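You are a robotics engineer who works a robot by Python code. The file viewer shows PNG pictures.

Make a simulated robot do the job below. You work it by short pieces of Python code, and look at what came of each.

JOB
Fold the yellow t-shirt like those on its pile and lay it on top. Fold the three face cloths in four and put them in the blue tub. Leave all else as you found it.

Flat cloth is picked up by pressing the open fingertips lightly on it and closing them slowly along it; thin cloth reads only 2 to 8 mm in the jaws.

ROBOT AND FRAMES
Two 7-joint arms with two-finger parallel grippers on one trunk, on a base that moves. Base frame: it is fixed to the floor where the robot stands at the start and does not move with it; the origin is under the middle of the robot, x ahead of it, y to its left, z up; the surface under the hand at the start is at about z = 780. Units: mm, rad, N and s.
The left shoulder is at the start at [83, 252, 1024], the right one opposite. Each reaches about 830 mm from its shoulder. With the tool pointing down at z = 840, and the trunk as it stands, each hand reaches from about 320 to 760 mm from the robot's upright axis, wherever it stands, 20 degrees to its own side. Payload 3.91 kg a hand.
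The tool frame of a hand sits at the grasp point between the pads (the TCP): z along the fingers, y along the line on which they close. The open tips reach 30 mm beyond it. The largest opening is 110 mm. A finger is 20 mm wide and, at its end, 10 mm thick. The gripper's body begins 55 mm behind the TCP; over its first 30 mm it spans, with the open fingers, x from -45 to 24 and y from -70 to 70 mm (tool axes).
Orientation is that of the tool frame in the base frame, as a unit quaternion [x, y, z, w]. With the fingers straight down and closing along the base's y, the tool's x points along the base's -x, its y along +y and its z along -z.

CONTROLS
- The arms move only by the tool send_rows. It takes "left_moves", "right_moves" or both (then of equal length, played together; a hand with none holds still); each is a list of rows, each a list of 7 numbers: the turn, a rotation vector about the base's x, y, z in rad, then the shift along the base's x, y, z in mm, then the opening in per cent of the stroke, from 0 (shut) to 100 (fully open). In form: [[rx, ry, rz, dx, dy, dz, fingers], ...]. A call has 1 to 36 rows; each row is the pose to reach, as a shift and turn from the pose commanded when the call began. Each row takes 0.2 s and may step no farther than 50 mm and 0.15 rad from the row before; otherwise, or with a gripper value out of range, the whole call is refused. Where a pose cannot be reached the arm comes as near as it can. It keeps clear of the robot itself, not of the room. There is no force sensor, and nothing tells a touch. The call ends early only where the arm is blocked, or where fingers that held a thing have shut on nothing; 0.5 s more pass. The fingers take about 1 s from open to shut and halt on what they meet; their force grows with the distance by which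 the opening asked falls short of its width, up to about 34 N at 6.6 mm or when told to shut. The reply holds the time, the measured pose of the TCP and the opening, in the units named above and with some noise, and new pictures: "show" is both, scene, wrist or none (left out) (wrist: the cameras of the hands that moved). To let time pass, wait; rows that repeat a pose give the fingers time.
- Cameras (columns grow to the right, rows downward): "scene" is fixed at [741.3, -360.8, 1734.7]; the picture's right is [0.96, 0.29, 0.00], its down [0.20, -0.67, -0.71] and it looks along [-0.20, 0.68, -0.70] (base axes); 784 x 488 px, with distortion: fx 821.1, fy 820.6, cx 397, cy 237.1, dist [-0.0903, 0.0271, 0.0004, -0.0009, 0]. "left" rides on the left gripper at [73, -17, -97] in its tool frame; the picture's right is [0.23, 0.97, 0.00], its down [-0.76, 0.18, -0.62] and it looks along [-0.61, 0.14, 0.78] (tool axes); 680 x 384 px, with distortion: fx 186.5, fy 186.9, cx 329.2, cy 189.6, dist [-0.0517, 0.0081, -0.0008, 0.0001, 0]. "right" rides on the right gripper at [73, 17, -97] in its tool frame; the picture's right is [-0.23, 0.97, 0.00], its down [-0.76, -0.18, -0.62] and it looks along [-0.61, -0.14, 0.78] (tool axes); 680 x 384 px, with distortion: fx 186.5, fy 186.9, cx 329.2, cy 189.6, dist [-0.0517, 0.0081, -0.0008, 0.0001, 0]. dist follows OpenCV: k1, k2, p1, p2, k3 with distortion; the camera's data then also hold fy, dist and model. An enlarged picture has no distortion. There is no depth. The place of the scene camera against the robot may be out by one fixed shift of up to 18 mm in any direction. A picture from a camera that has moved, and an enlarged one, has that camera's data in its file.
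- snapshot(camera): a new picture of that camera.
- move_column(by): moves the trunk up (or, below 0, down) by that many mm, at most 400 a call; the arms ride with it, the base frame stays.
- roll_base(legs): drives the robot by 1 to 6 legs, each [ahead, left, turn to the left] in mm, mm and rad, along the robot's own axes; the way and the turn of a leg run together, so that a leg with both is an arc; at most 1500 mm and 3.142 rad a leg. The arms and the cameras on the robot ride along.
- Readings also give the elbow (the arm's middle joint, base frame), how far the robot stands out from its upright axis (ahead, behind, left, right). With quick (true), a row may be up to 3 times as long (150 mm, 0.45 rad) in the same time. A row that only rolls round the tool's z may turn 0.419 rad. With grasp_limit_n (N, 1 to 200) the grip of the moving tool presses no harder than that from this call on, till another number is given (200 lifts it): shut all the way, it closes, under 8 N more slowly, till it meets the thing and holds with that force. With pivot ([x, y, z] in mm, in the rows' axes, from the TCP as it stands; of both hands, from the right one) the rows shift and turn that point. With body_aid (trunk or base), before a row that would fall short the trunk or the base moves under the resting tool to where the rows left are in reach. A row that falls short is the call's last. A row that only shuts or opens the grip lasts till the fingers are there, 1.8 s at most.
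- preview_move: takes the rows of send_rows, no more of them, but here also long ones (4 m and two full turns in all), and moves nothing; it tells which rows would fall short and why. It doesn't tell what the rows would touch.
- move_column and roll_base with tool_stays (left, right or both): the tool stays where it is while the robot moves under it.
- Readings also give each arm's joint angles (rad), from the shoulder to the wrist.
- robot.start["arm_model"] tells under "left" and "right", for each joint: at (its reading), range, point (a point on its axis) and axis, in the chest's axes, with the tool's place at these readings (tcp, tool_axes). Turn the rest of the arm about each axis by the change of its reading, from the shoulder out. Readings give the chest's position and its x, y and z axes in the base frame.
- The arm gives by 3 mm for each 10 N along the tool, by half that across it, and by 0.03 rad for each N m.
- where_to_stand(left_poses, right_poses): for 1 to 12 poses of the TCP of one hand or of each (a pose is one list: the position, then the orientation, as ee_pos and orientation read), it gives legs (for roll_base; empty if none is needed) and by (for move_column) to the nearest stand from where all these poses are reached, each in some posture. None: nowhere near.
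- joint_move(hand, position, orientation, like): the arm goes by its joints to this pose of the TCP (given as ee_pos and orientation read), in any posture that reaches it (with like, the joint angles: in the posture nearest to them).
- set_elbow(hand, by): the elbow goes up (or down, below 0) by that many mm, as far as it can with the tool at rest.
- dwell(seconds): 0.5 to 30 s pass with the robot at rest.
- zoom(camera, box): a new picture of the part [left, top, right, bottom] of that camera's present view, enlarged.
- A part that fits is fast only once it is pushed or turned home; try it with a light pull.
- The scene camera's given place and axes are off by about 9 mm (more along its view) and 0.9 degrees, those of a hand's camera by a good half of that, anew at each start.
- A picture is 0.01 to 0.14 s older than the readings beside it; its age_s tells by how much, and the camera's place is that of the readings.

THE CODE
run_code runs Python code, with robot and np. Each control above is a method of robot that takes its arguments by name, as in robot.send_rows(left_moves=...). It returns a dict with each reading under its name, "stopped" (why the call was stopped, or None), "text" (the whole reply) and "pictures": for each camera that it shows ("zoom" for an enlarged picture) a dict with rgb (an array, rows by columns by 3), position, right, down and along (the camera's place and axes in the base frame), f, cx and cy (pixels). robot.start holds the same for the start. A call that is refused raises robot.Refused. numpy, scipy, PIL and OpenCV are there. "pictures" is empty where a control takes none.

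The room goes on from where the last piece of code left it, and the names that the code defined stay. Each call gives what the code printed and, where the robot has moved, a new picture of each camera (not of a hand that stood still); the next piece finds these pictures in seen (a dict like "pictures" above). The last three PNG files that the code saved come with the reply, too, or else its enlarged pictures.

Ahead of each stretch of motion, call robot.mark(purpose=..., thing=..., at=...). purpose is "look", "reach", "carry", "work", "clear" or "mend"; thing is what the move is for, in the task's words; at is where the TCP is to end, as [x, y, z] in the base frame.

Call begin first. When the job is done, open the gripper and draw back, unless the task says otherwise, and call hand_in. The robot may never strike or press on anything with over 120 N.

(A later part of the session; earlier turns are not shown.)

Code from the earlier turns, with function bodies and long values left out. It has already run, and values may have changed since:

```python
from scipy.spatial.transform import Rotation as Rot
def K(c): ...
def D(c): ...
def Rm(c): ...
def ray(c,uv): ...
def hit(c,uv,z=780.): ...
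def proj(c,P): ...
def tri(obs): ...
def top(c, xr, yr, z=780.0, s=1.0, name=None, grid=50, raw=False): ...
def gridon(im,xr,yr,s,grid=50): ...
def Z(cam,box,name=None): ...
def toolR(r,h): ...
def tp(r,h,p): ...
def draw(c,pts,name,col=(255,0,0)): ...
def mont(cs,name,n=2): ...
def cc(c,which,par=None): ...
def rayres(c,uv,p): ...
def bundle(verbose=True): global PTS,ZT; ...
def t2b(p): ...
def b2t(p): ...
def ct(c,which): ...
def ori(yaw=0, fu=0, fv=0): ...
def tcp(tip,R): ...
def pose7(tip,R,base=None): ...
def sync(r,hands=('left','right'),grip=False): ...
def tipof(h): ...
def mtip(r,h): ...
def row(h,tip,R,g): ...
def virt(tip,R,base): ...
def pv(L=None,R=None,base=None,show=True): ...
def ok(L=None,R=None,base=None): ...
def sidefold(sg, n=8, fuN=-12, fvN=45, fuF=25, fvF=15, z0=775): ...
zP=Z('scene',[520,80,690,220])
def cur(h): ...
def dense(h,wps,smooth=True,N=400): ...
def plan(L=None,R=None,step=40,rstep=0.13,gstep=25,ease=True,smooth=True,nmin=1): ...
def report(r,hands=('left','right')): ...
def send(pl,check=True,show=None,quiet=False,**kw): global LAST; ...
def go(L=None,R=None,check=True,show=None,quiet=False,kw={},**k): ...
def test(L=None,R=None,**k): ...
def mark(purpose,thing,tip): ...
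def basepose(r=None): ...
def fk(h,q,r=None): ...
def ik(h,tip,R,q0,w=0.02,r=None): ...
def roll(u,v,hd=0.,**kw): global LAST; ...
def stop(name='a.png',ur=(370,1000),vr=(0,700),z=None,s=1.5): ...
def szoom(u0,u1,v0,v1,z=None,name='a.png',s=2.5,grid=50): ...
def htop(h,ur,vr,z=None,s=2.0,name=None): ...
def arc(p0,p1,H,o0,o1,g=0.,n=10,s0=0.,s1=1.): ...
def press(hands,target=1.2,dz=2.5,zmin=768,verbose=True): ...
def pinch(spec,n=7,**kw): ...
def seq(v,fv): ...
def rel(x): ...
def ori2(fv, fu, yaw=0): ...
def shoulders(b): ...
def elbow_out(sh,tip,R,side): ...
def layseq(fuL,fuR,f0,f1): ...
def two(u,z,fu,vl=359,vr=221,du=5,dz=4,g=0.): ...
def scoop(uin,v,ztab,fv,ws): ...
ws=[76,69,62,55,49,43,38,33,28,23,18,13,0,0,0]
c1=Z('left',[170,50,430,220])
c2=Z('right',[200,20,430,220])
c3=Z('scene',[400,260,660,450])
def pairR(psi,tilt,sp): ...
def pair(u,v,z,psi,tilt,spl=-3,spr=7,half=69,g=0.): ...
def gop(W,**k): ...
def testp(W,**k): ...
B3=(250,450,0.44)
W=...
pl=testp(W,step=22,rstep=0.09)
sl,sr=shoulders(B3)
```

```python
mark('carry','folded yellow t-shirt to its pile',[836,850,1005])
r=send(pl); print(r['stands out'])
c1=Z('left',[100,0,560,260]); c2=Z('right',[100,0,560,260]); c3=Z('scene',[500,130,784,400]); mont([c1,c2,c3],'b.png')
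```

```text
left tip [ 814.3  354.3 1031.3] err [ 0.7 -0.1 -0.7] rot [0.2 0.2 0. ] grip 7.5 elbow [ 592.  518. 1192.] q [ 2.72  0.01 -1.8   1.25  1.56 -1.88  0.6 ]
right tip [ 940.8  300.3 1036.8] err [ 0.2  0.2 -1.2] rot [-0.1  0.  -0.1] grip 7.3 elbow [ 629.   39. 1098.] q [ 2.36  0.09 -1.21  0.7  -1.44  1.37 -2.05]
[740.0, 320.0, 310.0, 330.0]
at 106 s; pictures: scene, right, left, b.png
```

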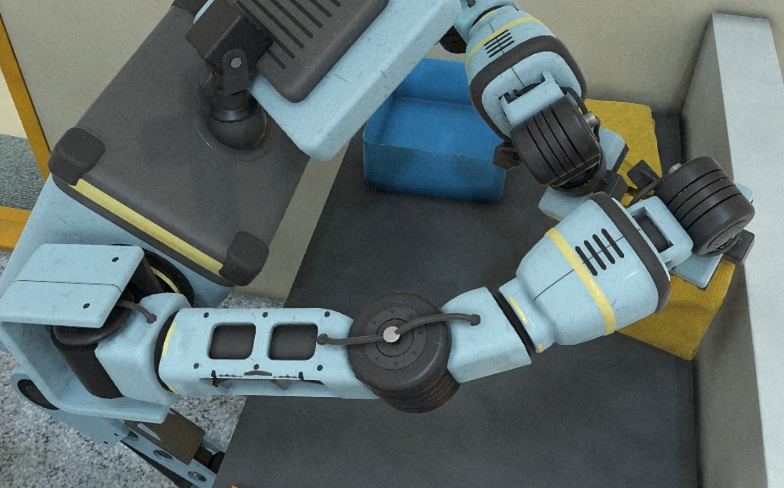

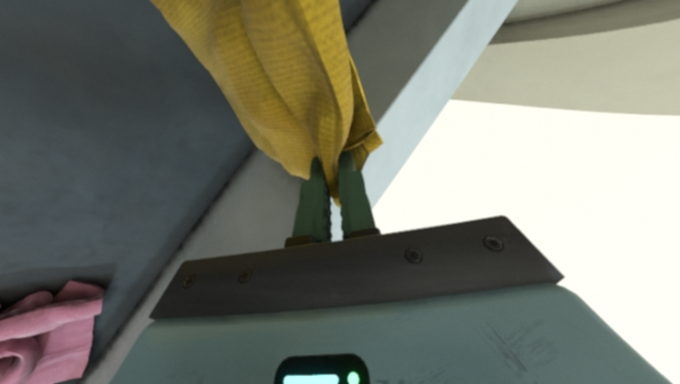

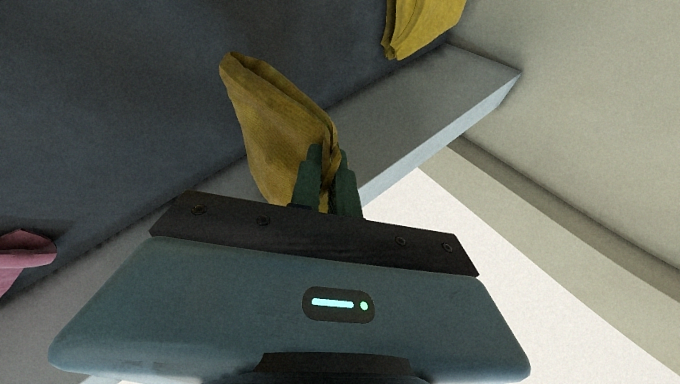

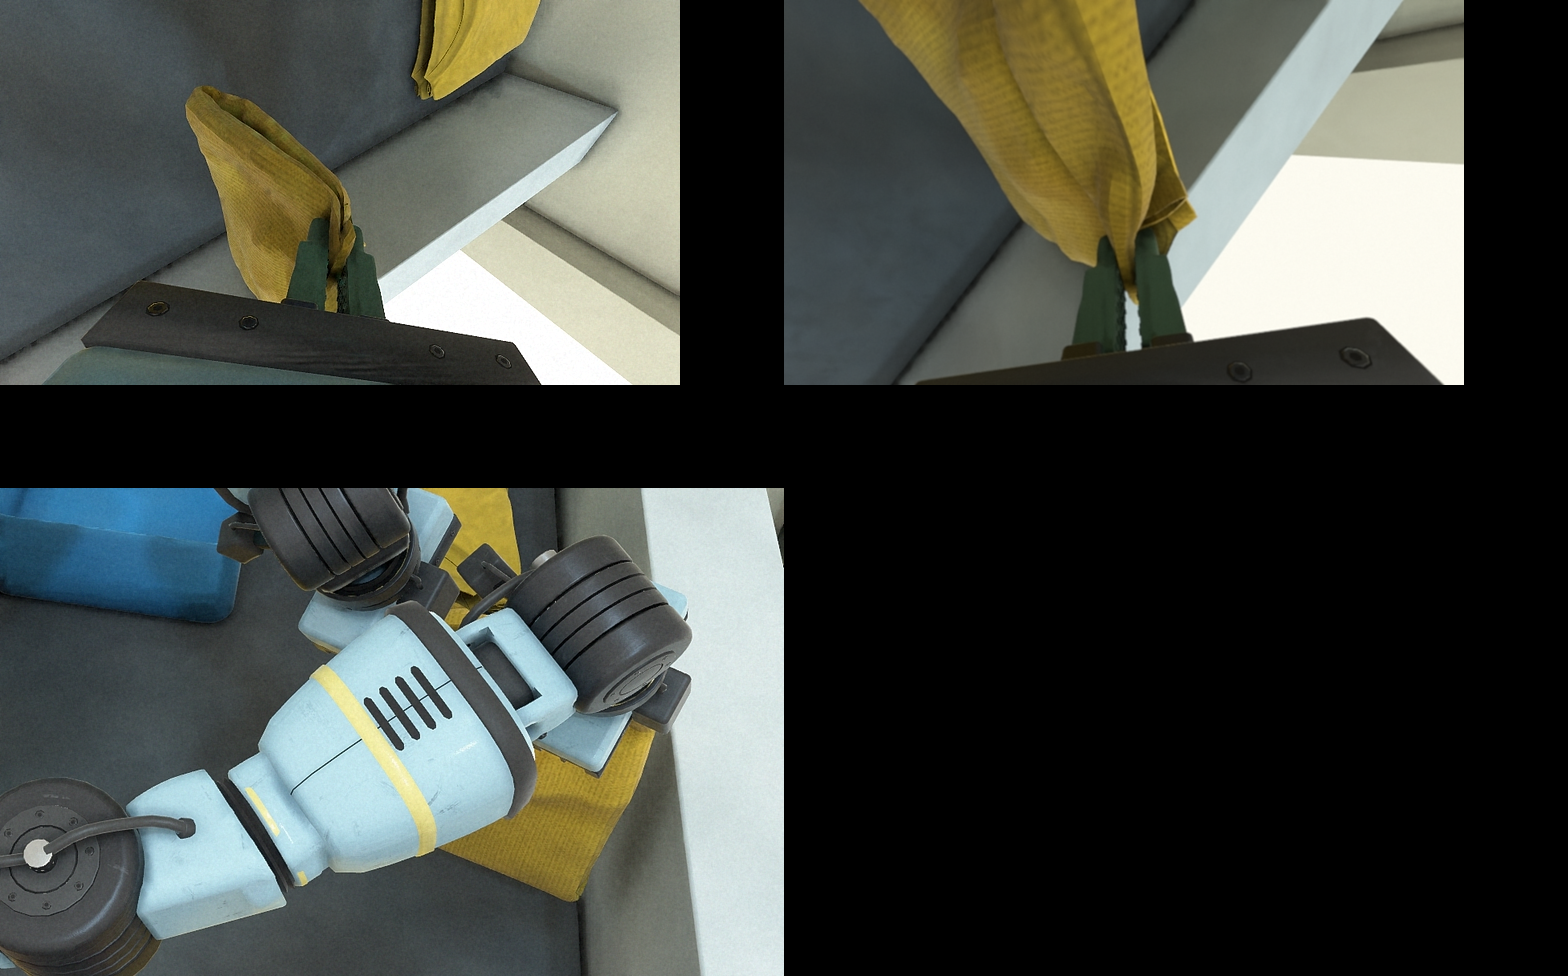

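```python
r=roll(*B3)
c1=Z('left',[130,0,480,220]); c2=Z('right',[100,0,560,260]); c3=Z('scene',[480,0,784,260]); mont([c1,c2,c3],'b.png')
```

```text
base [2.49881e+02 4.45821e+02 4.45000e-01] None [740.0, 320.0, 310.0, 330.0]
left tip [ 757.5  754.3 1031.9] err [-0.  0.  0.] rot [0. 0. 0.] grip 7.5 elbow [ 486.  807. 1193.] q [ 2.72  0.01 -1.8   1.26  1.56 -1.88  0.6 ]
right tip [ 895.3  759.4 1037. ] err [ 0.  0. -0.] rot [0. 0. 0.] grip 7.3 elbow [ 725.  389. 1098.] q [ 2.36  0.09 -1.21  0.71 -1.44  1.36 -2.04]
at 109 s; pictures: scene, right, left, b.png
```

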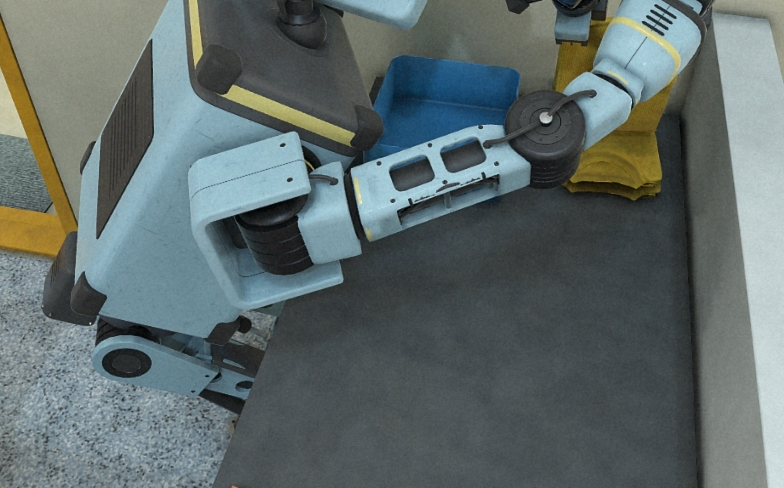

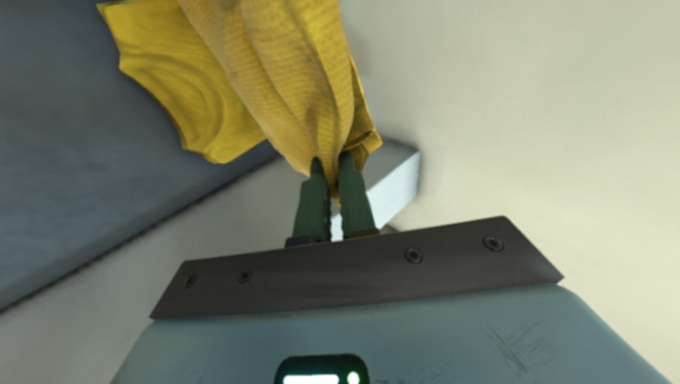

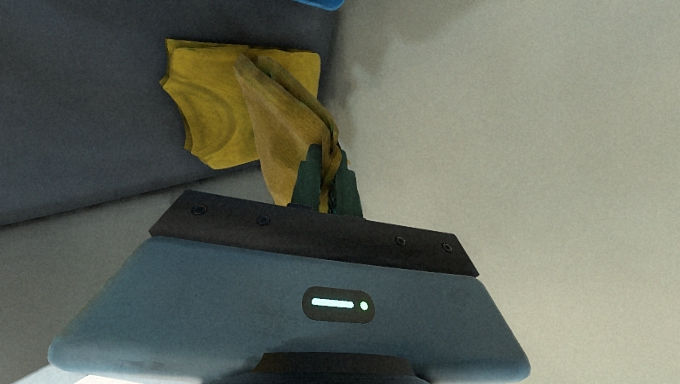

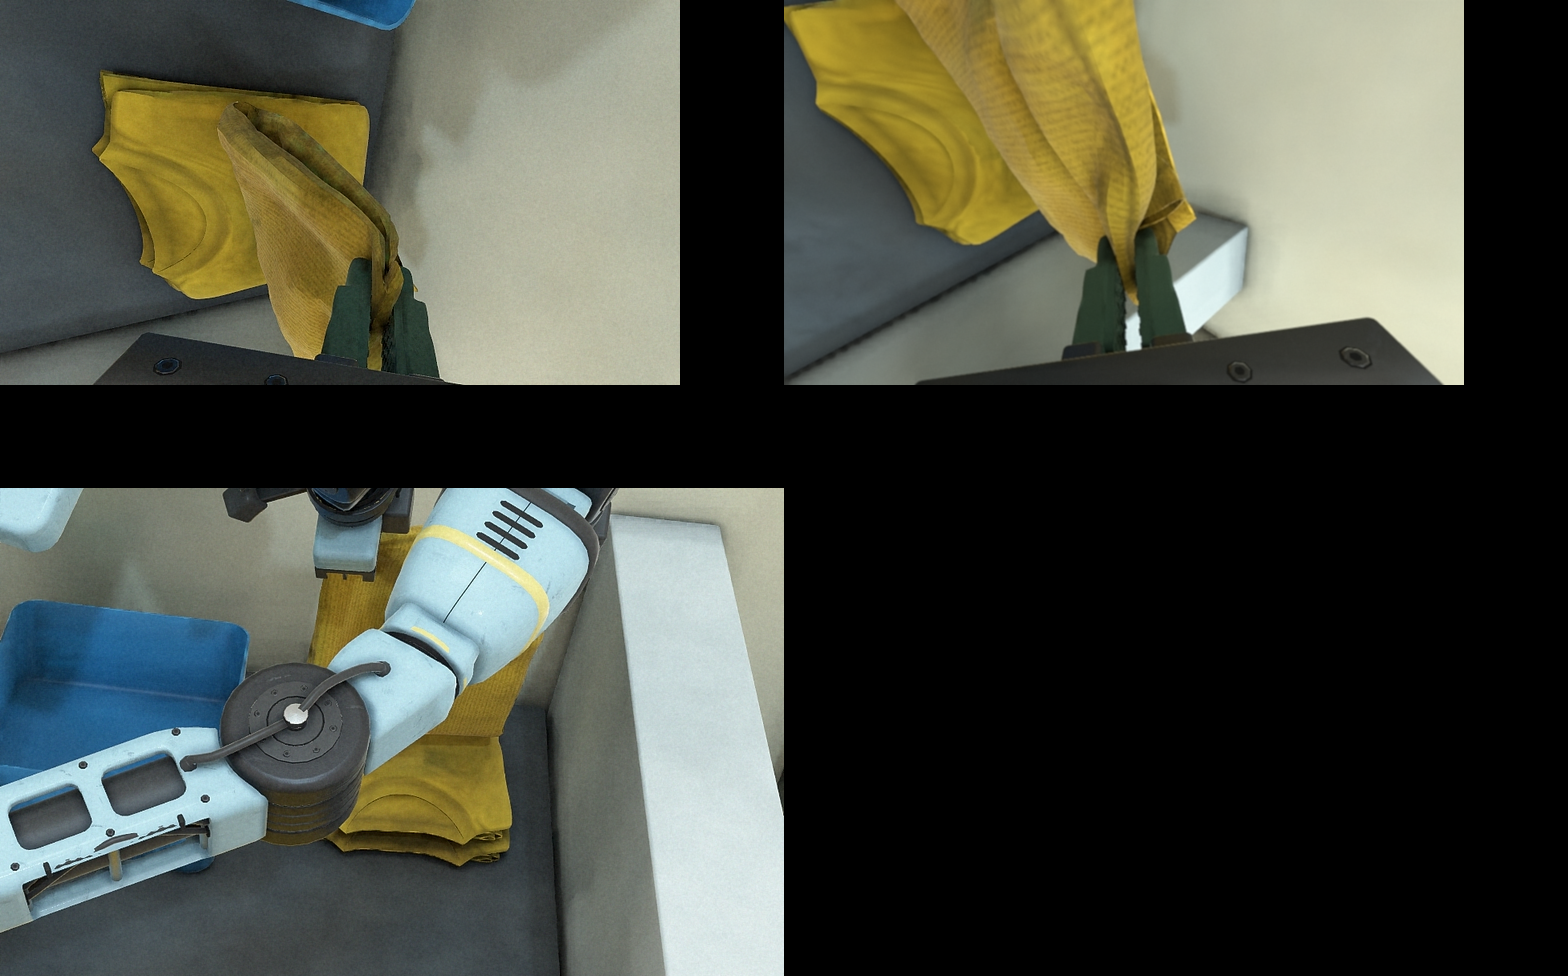

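```python
a=top(ct(c1,'left'),(680,1000),(600,960),z=806,s=2.2); b=top(ct(zP,'scene'),(680,1000),(600,960),z=806,s=2.2); mont([a,b],'a.png')
for z in (830,845): print(z,hit(ct(c1,'left'),(232,108),z).round(),hit(ct(c3,'scene'),(500,737-488),z).round())
W=[pair(830,810,1030,90,50,-6,-1),pair(832,862,1018,90,64,-6,-1)]
pl=testp(W,step=20,rstep=0.08)
```

```text
830 [742. 754. 830.] [925. 793. 830.]
845 [738. 749. 845.] [922. 772. 845.]
7 rows: every row is in reach
at 112 s; pictures: scene, a.png
```

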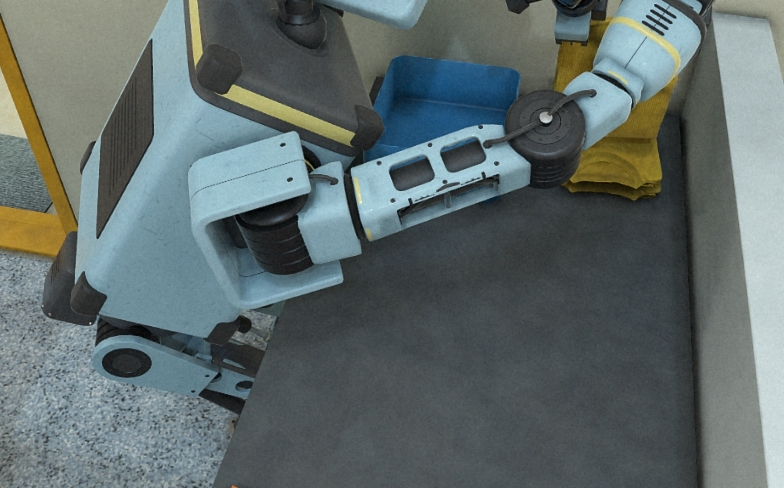

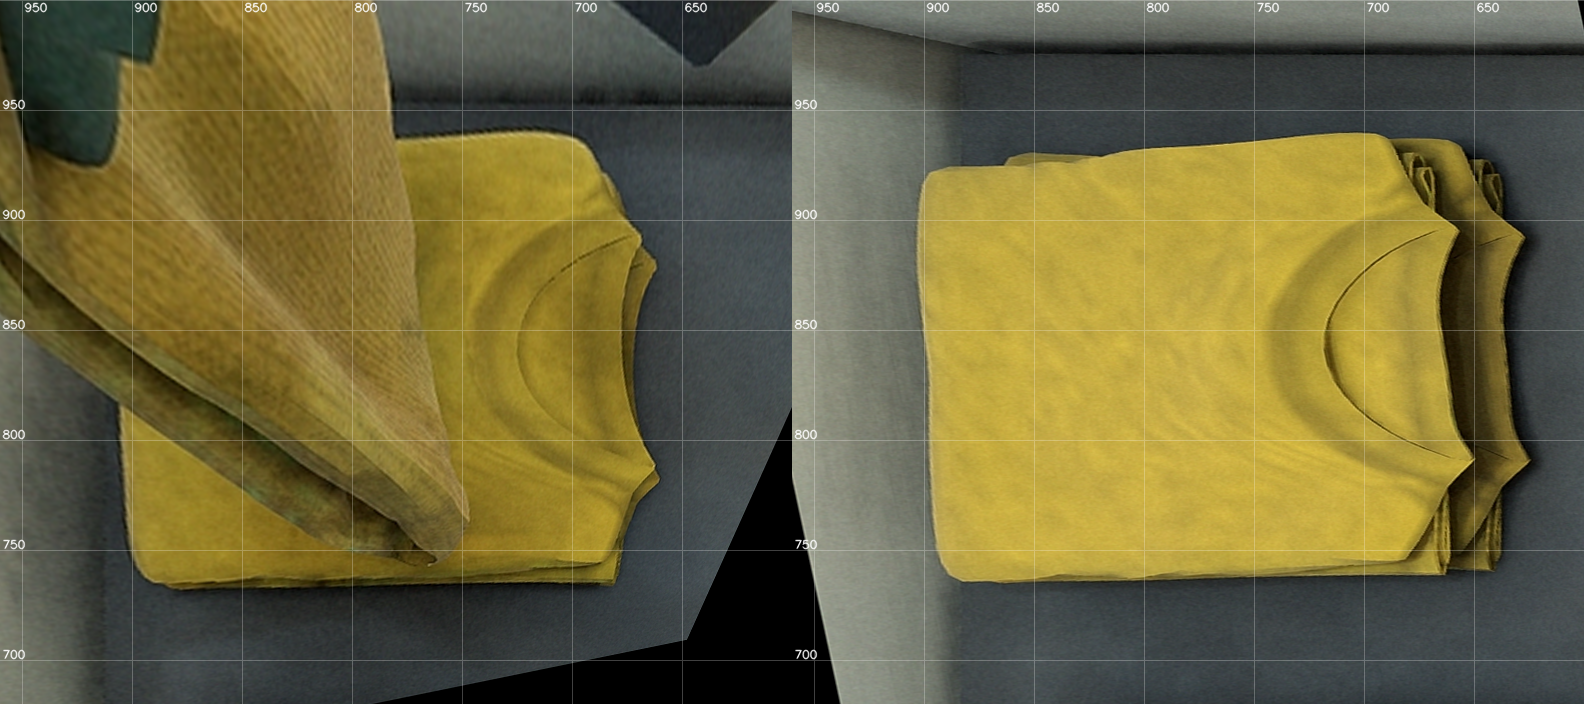

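```python
for v,t in ((875,70),(885,72),(890,76)):
    W=[pair(828,810,1030,90,52,-4,-1),pair(828,v,1018,90,t,-4,-3)]; print(v,t); pl=testp(W,step=20,rstep=0.08)
r=gop([pair(828,800,1030,90,50,-4,-1),pair(828,845,1024,90,62,-4,-2)],step=18,rstep=0.08)
```

```text
875 70
9 rows: every row is in reach
885 72
9 rows: every row is in reach
890 76
10 rows: every row is in reach
left tip [ 759.2  845.1 1023.9] err [ 0.2  0.1 -0.1] rot [ 0.2 -0.1  0.1] grip 7.5 elbow [ 489.  813. 1186.] q [ 2.72  0.02 -2.06  1.33  1.32 -1.92  0.56]
right tip [ 896.4  849.9 1030. ] err [-0.6 -0.1  0. ] rot [-0.   0.1  0.2] grip 7.2 elbow [ 722.  412. 1045.] q [ 2.19  0.02 -1.08  0.7  -1.42  0.93 -2.15]
at 114 s; pictures: scene, right, left
```

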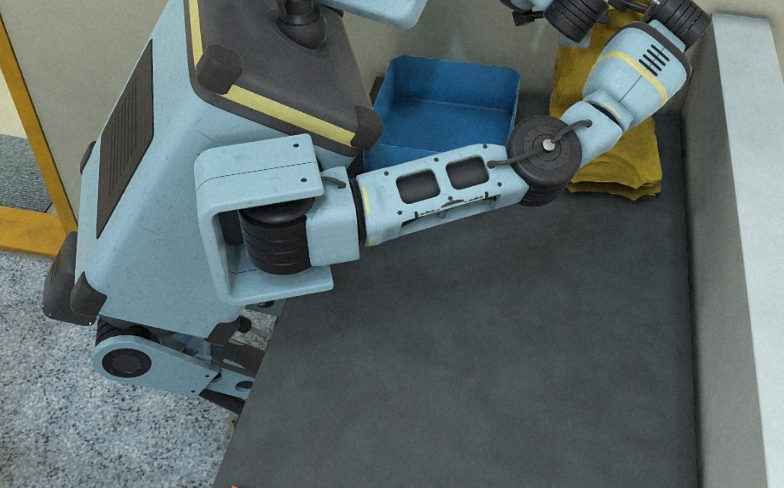

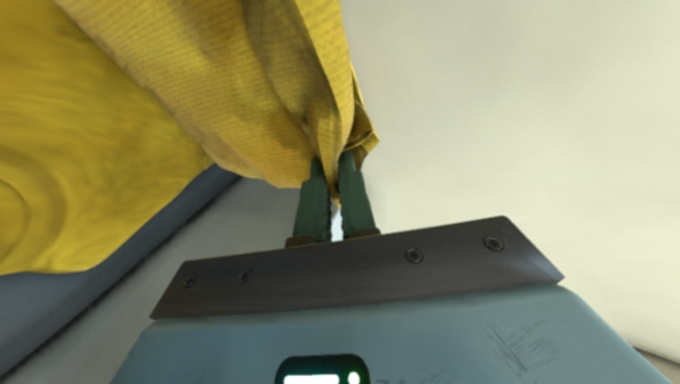

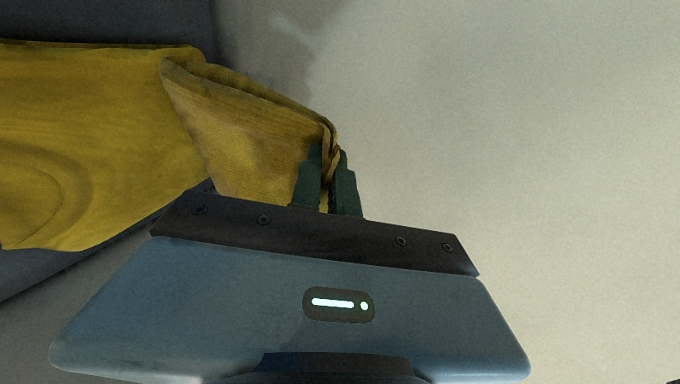

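```python
mark('carry','folded yellow t-shirt onto its pile',[836,712,840])
W=[pair(828,880,1018,90,72,-4,-3),pair(828,893,1006,90,76,-4,-3),pair(829,880,992,90,74,-4,-3),pair(830,850,980,90,70,-4,-2),pair(831,812,960,90,65,-4,-1),pair(832,776,932,90,59,-4,0)]
r=gop(W,step=16,rstep=0.08)
c1=Z('left',[100,0,400,200]); c3=Z('scene',[500,40,700,220]); mont([c1,c3],'b.png')
a=htop('left',(680,1000),(600,960),z=812,s=2.2,name='a.png')
```

```text
left tip [762.3 776.3 931.9] err [-0.7  0.3 -0.1] rot [-0.  -0.1  0.1] grip 7.4 elbow [ 520.  772. 1145.] q [ 2.6  -0.14 -2.09  1.3   1.4  -1.88  0.76]
right tip [901.4 781.  937.8] err [ 0.4 -0.  -0.2] rot [0.  0.1 0.1] grip 7.2 elbow [751. 333. 982.] q [ 2.    0.27 -1.12  1.06 -1.44  0.91 -2.11]
at 117 s; pictures: scene, right, left, b.png, a.png
```

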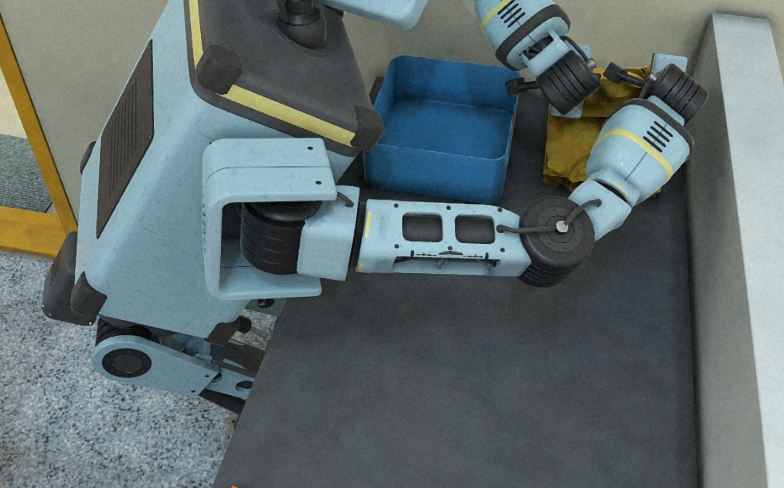

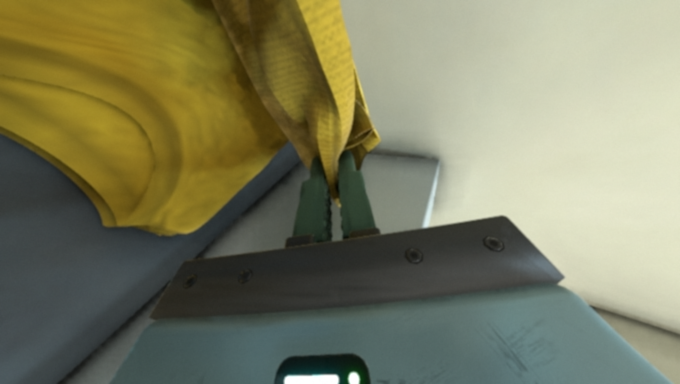

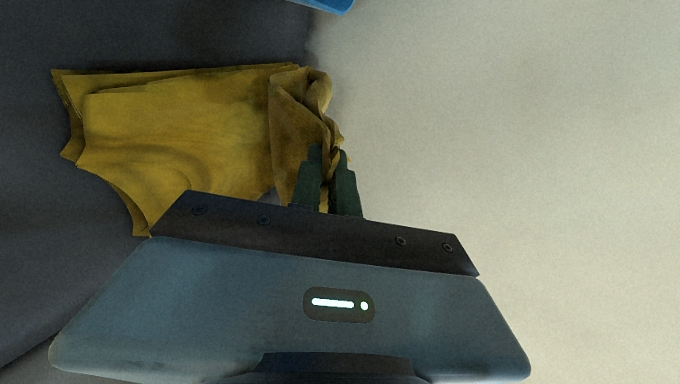

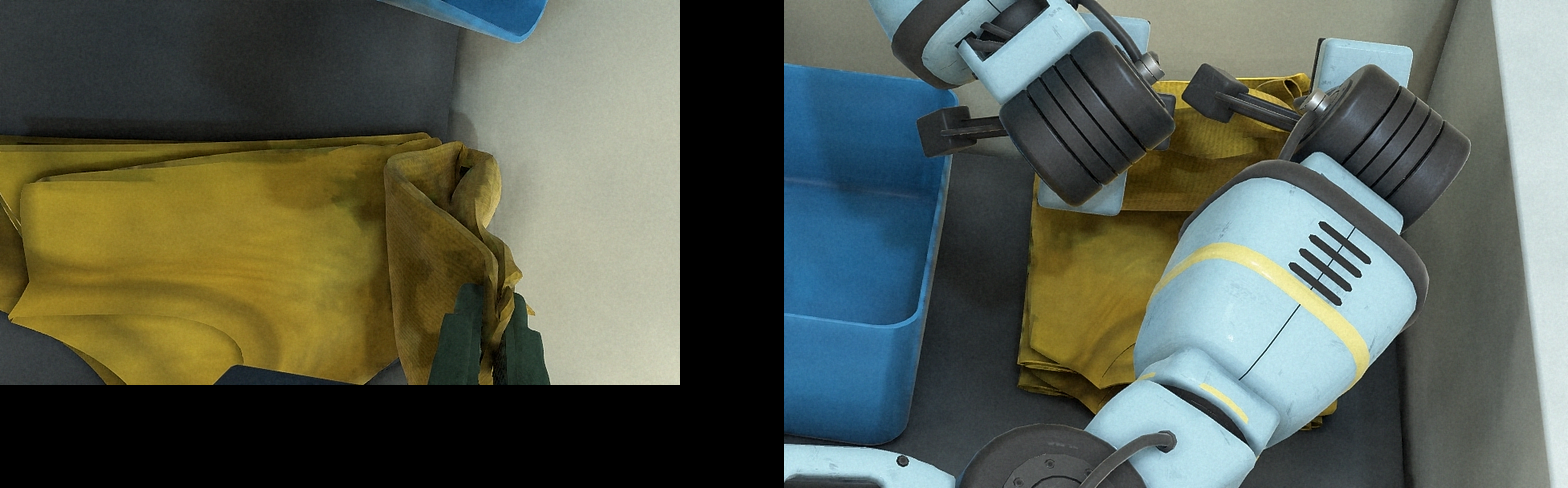

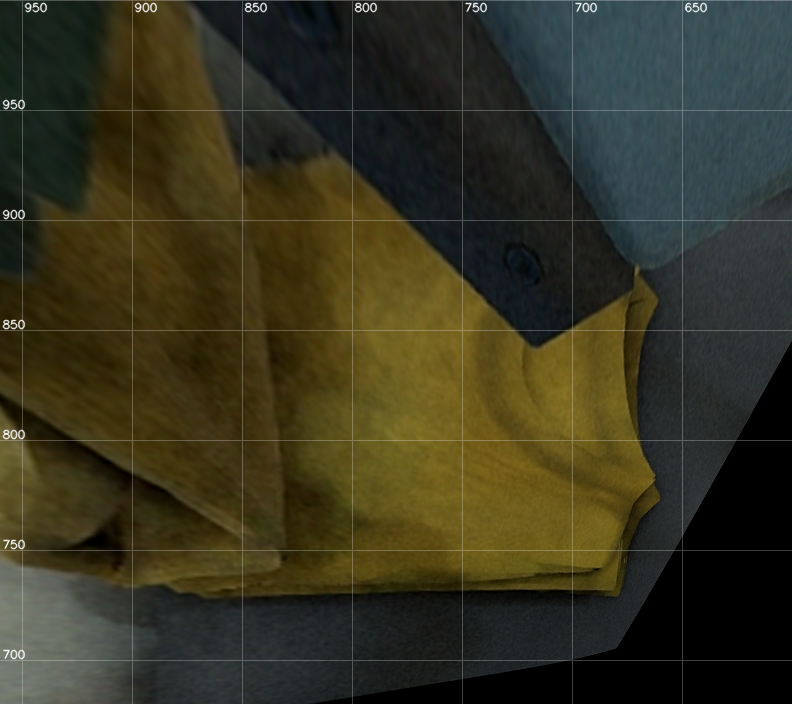

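```python
W=[pair(833,742,915,89.5,52,-4,1),pair(834,717,878,89,46,-4,2),pair(835,708,848,88.5,43,-4,2)]
r=gop(W,step=14,rstep=0.08)
c1=Z('left',[150,30,450,220]); c2=Z('right',[150,0,450,220]); c3=Z('scene',[500,60,700,240]); mont([c1,c2,c3],'b.png')
a=htop('left',(680,1000),(600,960),z=822,s=2.2,name='a.png')
```

```text
left tip [765.5 709.3 848.3] err [-0.5 -0.5  0.3] rot [0.1 0.1 0.1] grip 7.4 elbow [ 535.  764. 1101.] q [ 2.44 -0.18 -2.    1.26  1.46 -1.76  0.86]
right tip [904.5 711.4 854.1] err [0.3 0.2 0.1] rot [ 0.2 -0.1 -0.1] grip 7.2 elbow [757. 295. 973.] q [ 1.98  0.39 -1.23  1.16 -1.5   1.06 -2.04]
at 120 s; pictures: scene, right, left, b.png, a.png
```

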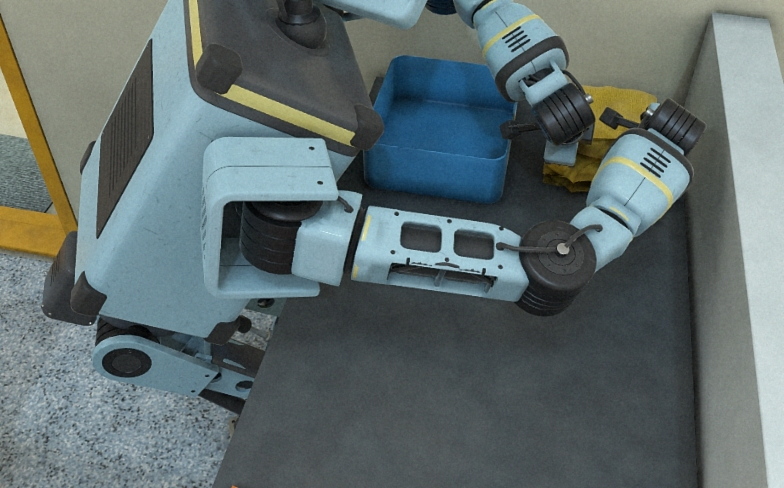

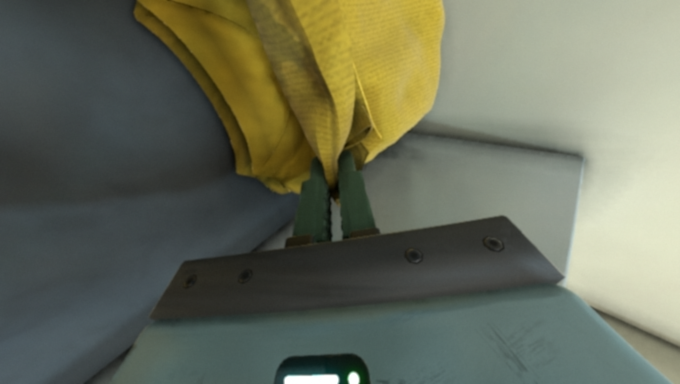

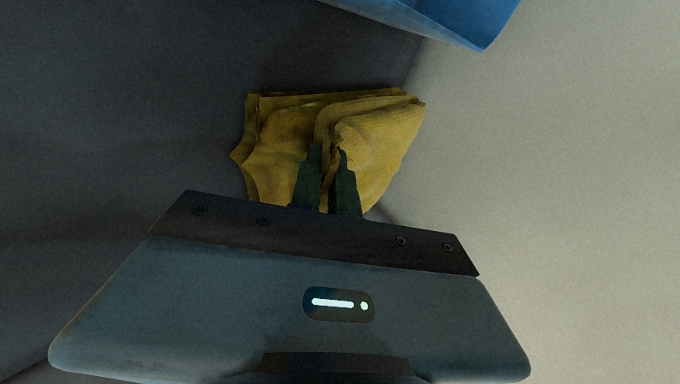

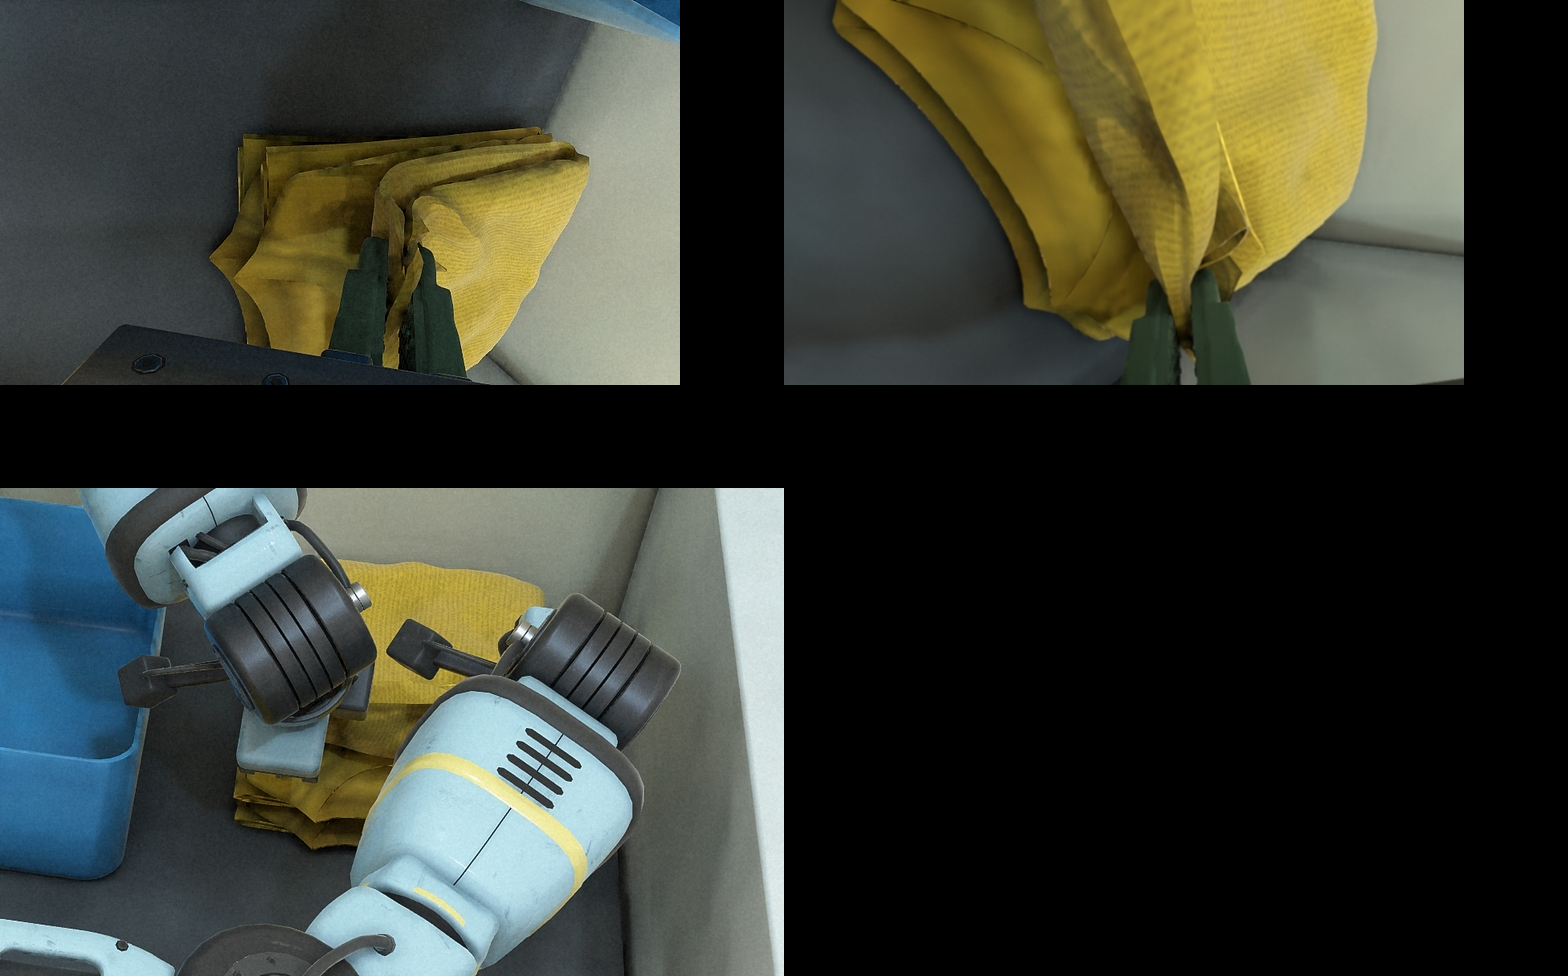

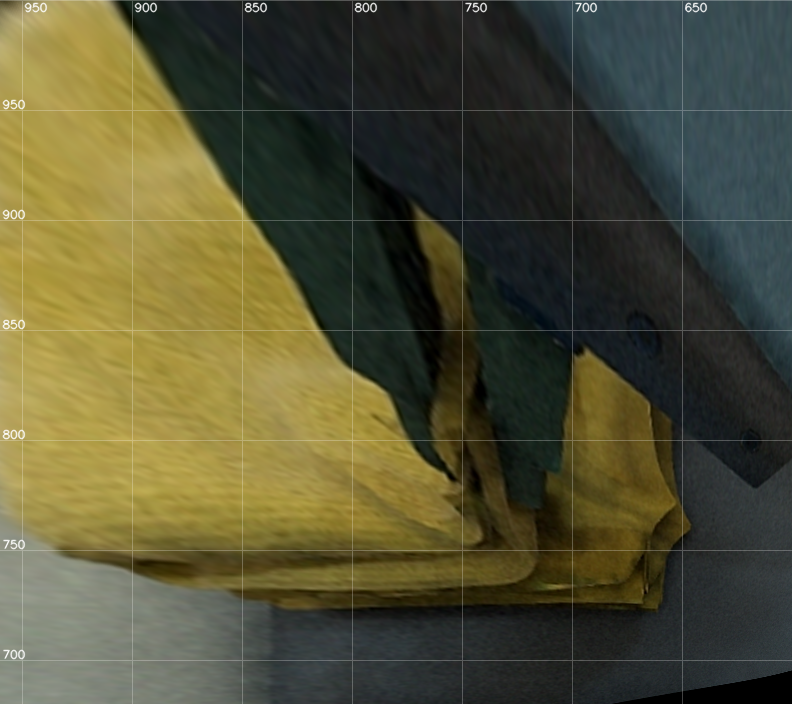

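```python
r=gop([pair(836,699,835,88.5,41,-4,2)],step=12)
mark('clear','folded yellow t-shirt',[836,625,880])
W=[pair(836,698,838,88.5,41,-4,2,g=28),pair(836,670,840,88.5,32,-5,2,g=32),pair(836,640,841,88.5,22,-6,1,g=34),pair(836,618,850,88.5,15,-7,0,g=36),pair(830,612,895,88.5,14,-8,-1,g=36)]
r=gop(W,step=16,gstep=10)
c1=Z('left',[250,30,600,260]); c2=Z('right',[250,0,600,260]); c3=Z('scene',[500,60,700,240]); mont([c1,c2,c3],'b.png')
```

```text
left tip [766.3 700.6 835.6] err [-0.7 -0.2  0.6] rot [ 0.3 -0.1  0.1] grip 7.4 elbow [ 538.  763. 1092.] q [ 2.42 -0.18 -1.99  1.25  1.45 -1.74  0.87]
right tip [904.8 702.6 841.3] err [-0.3  0.4  0.3] rot [ 0.1  0.3 -0.1] grip 7.2 elbow [758. 292. 970.] q [ 1.97  0.4  -1.24  1.15 -1.51  1.08 -2.04]
left tip [761.1 613.3 895.7] err [ 0.  -0.5  0.7] rot [0.  0.1 0.1] grip 36.1 elbow [ 526.  793. 1115.] q [ 2.46 -0.08 -1.68  1.33  1.62 -1.62  0.9 ]
right tip [899.3 615.1 901.5] err [ 0.2 -0.1  0.5] rot [ 0.1 -0.2  0.2] grip 36.1 elbow [ 760.  292. 1048.] q [ 2.23  0.41 -1.38  1.18 -1.54  1.55 -1.9 ]
at 126 s; pictures: scene, right, left, b.png
```

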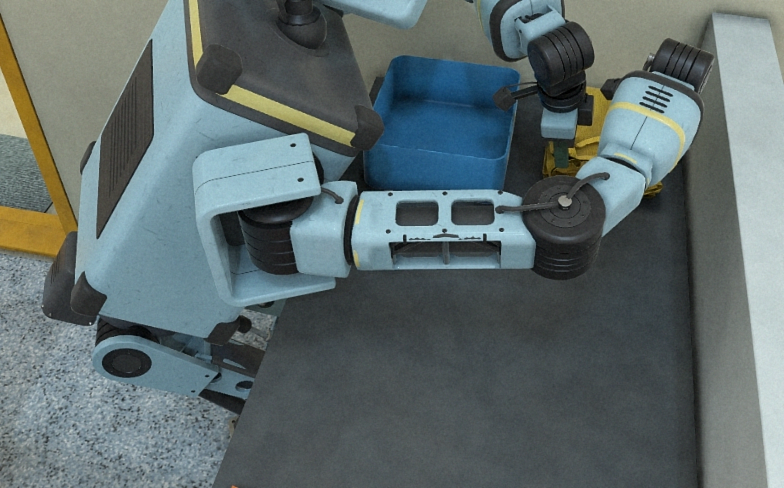

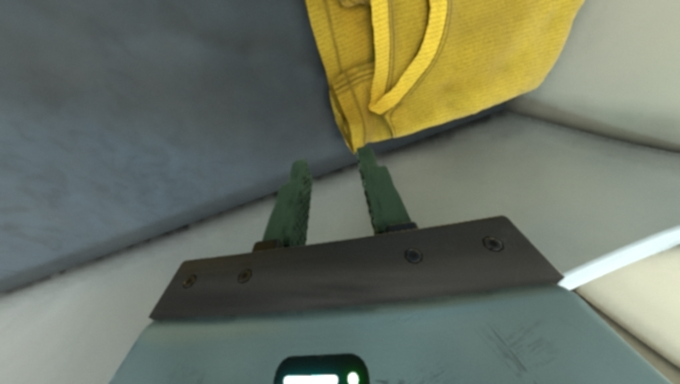

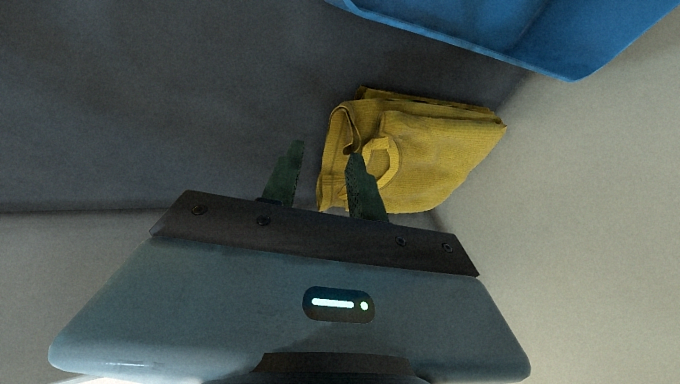

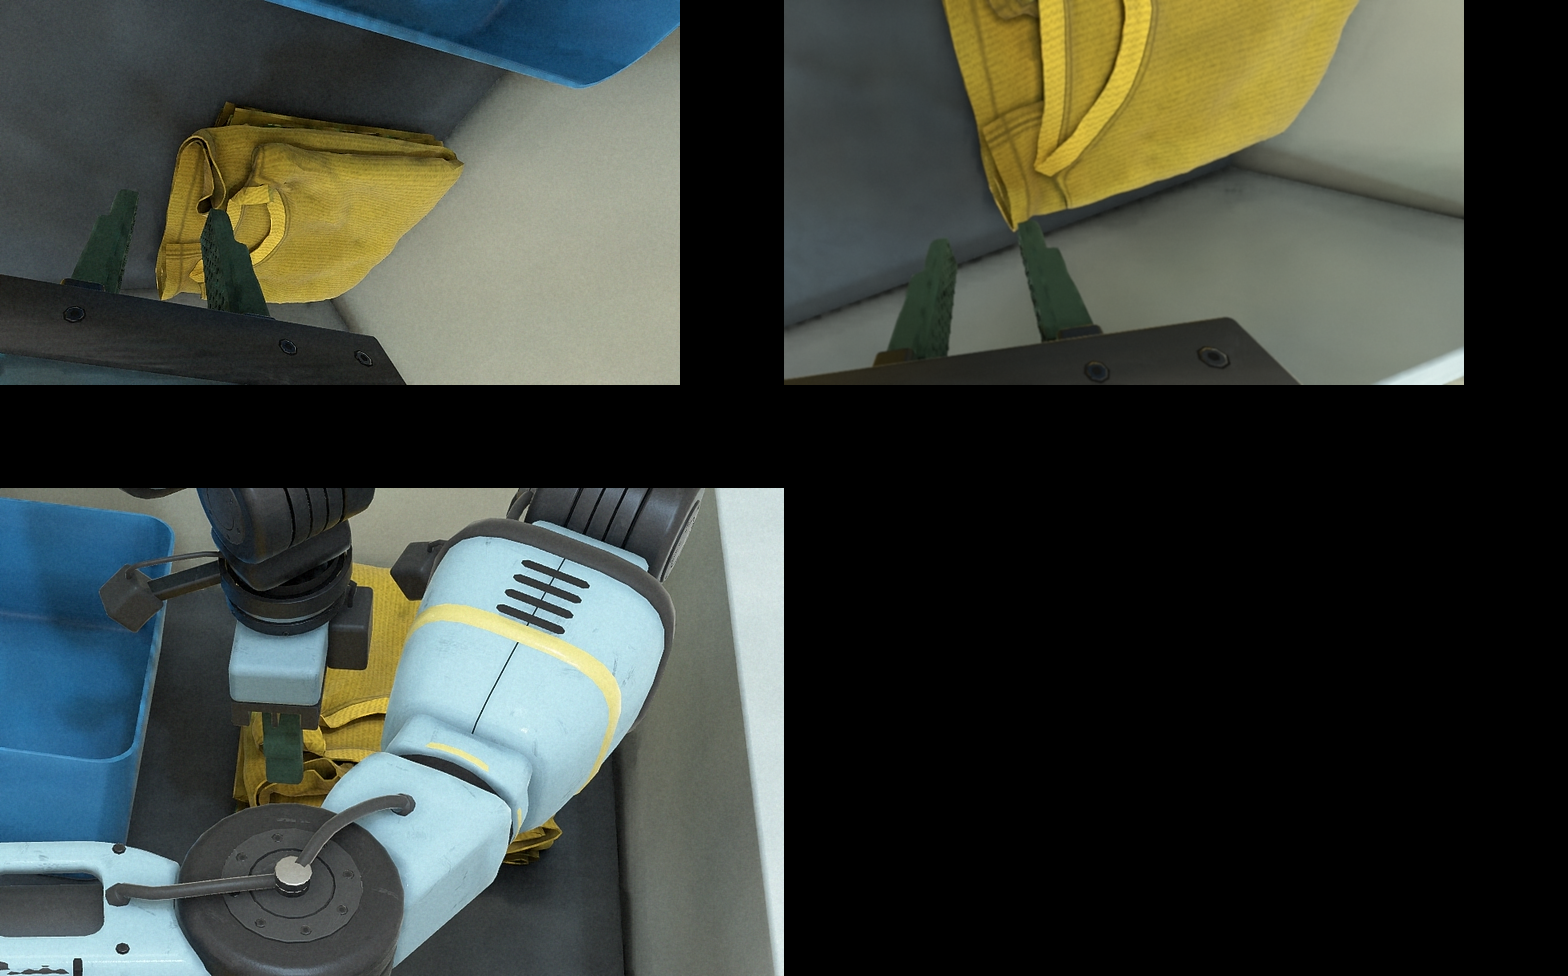

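```python
a=top(ct(c1,'left'),(700,980),(600,940),z=825,s=2.3); b=htop('right',(700,980),(600,940),z=830,s=2.3); mont([a,b],'a.png')
d1=Z('left',[300,80,420,180]); d2=Z('right',[290,0,470,160]); d3=Z('scene',[535,120,615,195]); mont([d1,d2,d3],'b.png')
```

```text
at 126 s; pictures: a.png, b.png
```

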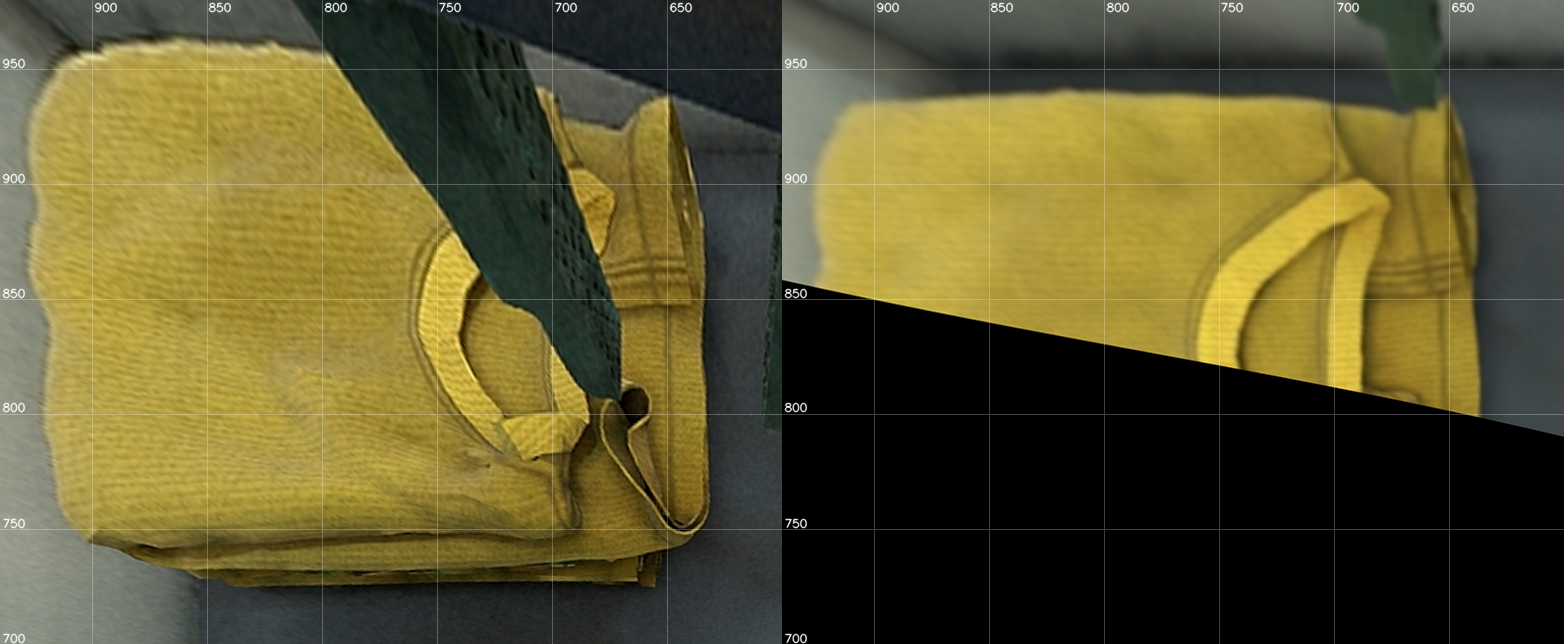

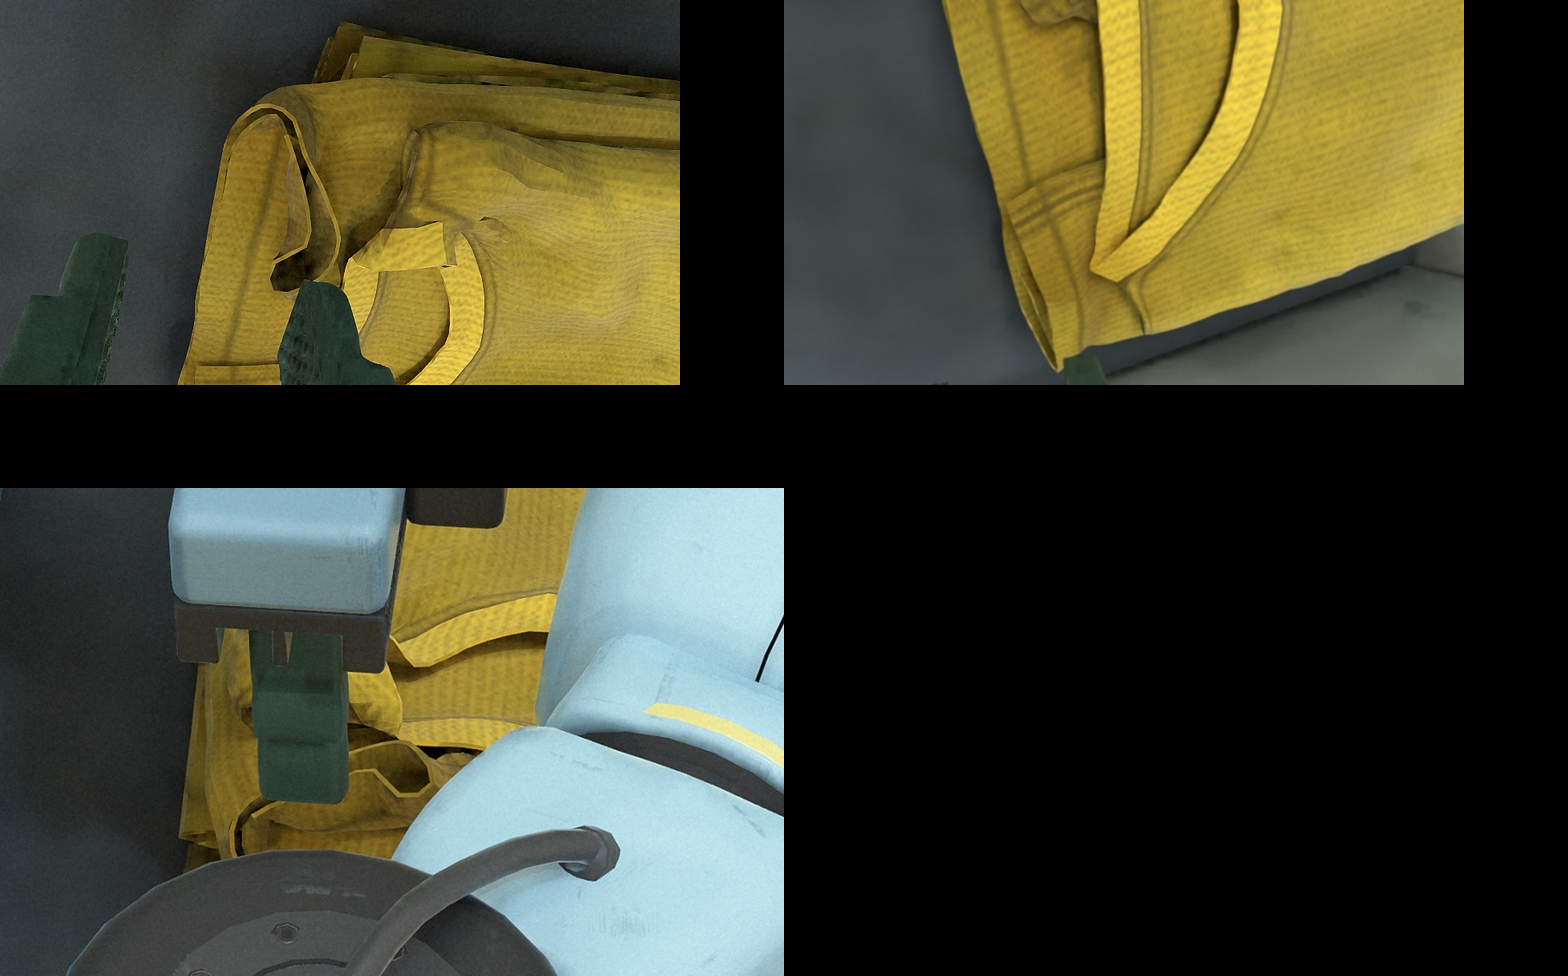

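```python
C1,C2,C3=ct(c1,'left'),ct(c2,'right'),ct(c3,'scene'); D1,D2,D3=ct(d1,'left'),ct(d2,'right'),ct(d3,'scene')
def T(n,o): p,e=tri(o); print(n,p.round(),e)
T('collar tip near',[(D1,(345,262)),(D3,(401,731-488))])
T('collar tip far',[(C1,(192,275)),(C2,(1035-784,170))])
T('hem far corner',[(C1,(161,299)),(C2,(1013-784,232))])
T('curl',[(D1,(272,270)),(D3,(428,790-488))])
T('curl2',[(D1,(340,238)),(D3,(395,742-488))])
T('hem near corner',[(D1,(270,105)),(D3,(232,835-488))])
T('flap corner',[(D1,(193,366)),(D2,(1008-784,192))])
T('front neck',[(D1,(484,305)),(D3,(500,596-488))])
e1=Z('scene',[535,70,675,150],'a.png')
```

```text
collar tip near [790. 677. 839.] [1.1, 1.1]
collar tip far [897. 678. 823.] [0.6, 0.6]
hem far corner [947. 653. 818.] [0.6, 0.6]
curl [797. 655. 837.] [2.5, 2.5]
curl2 [788. 677. 832.] [3.3, 3.3]
hem near corner [750. 644. 824.] [1.5, 1.5]
flap corner [855. 645. 818.] [3.2, 3.2]
front neck [814. 748. 830.] [2.5, 2.5]
at 126 s; pictures: a.png
```

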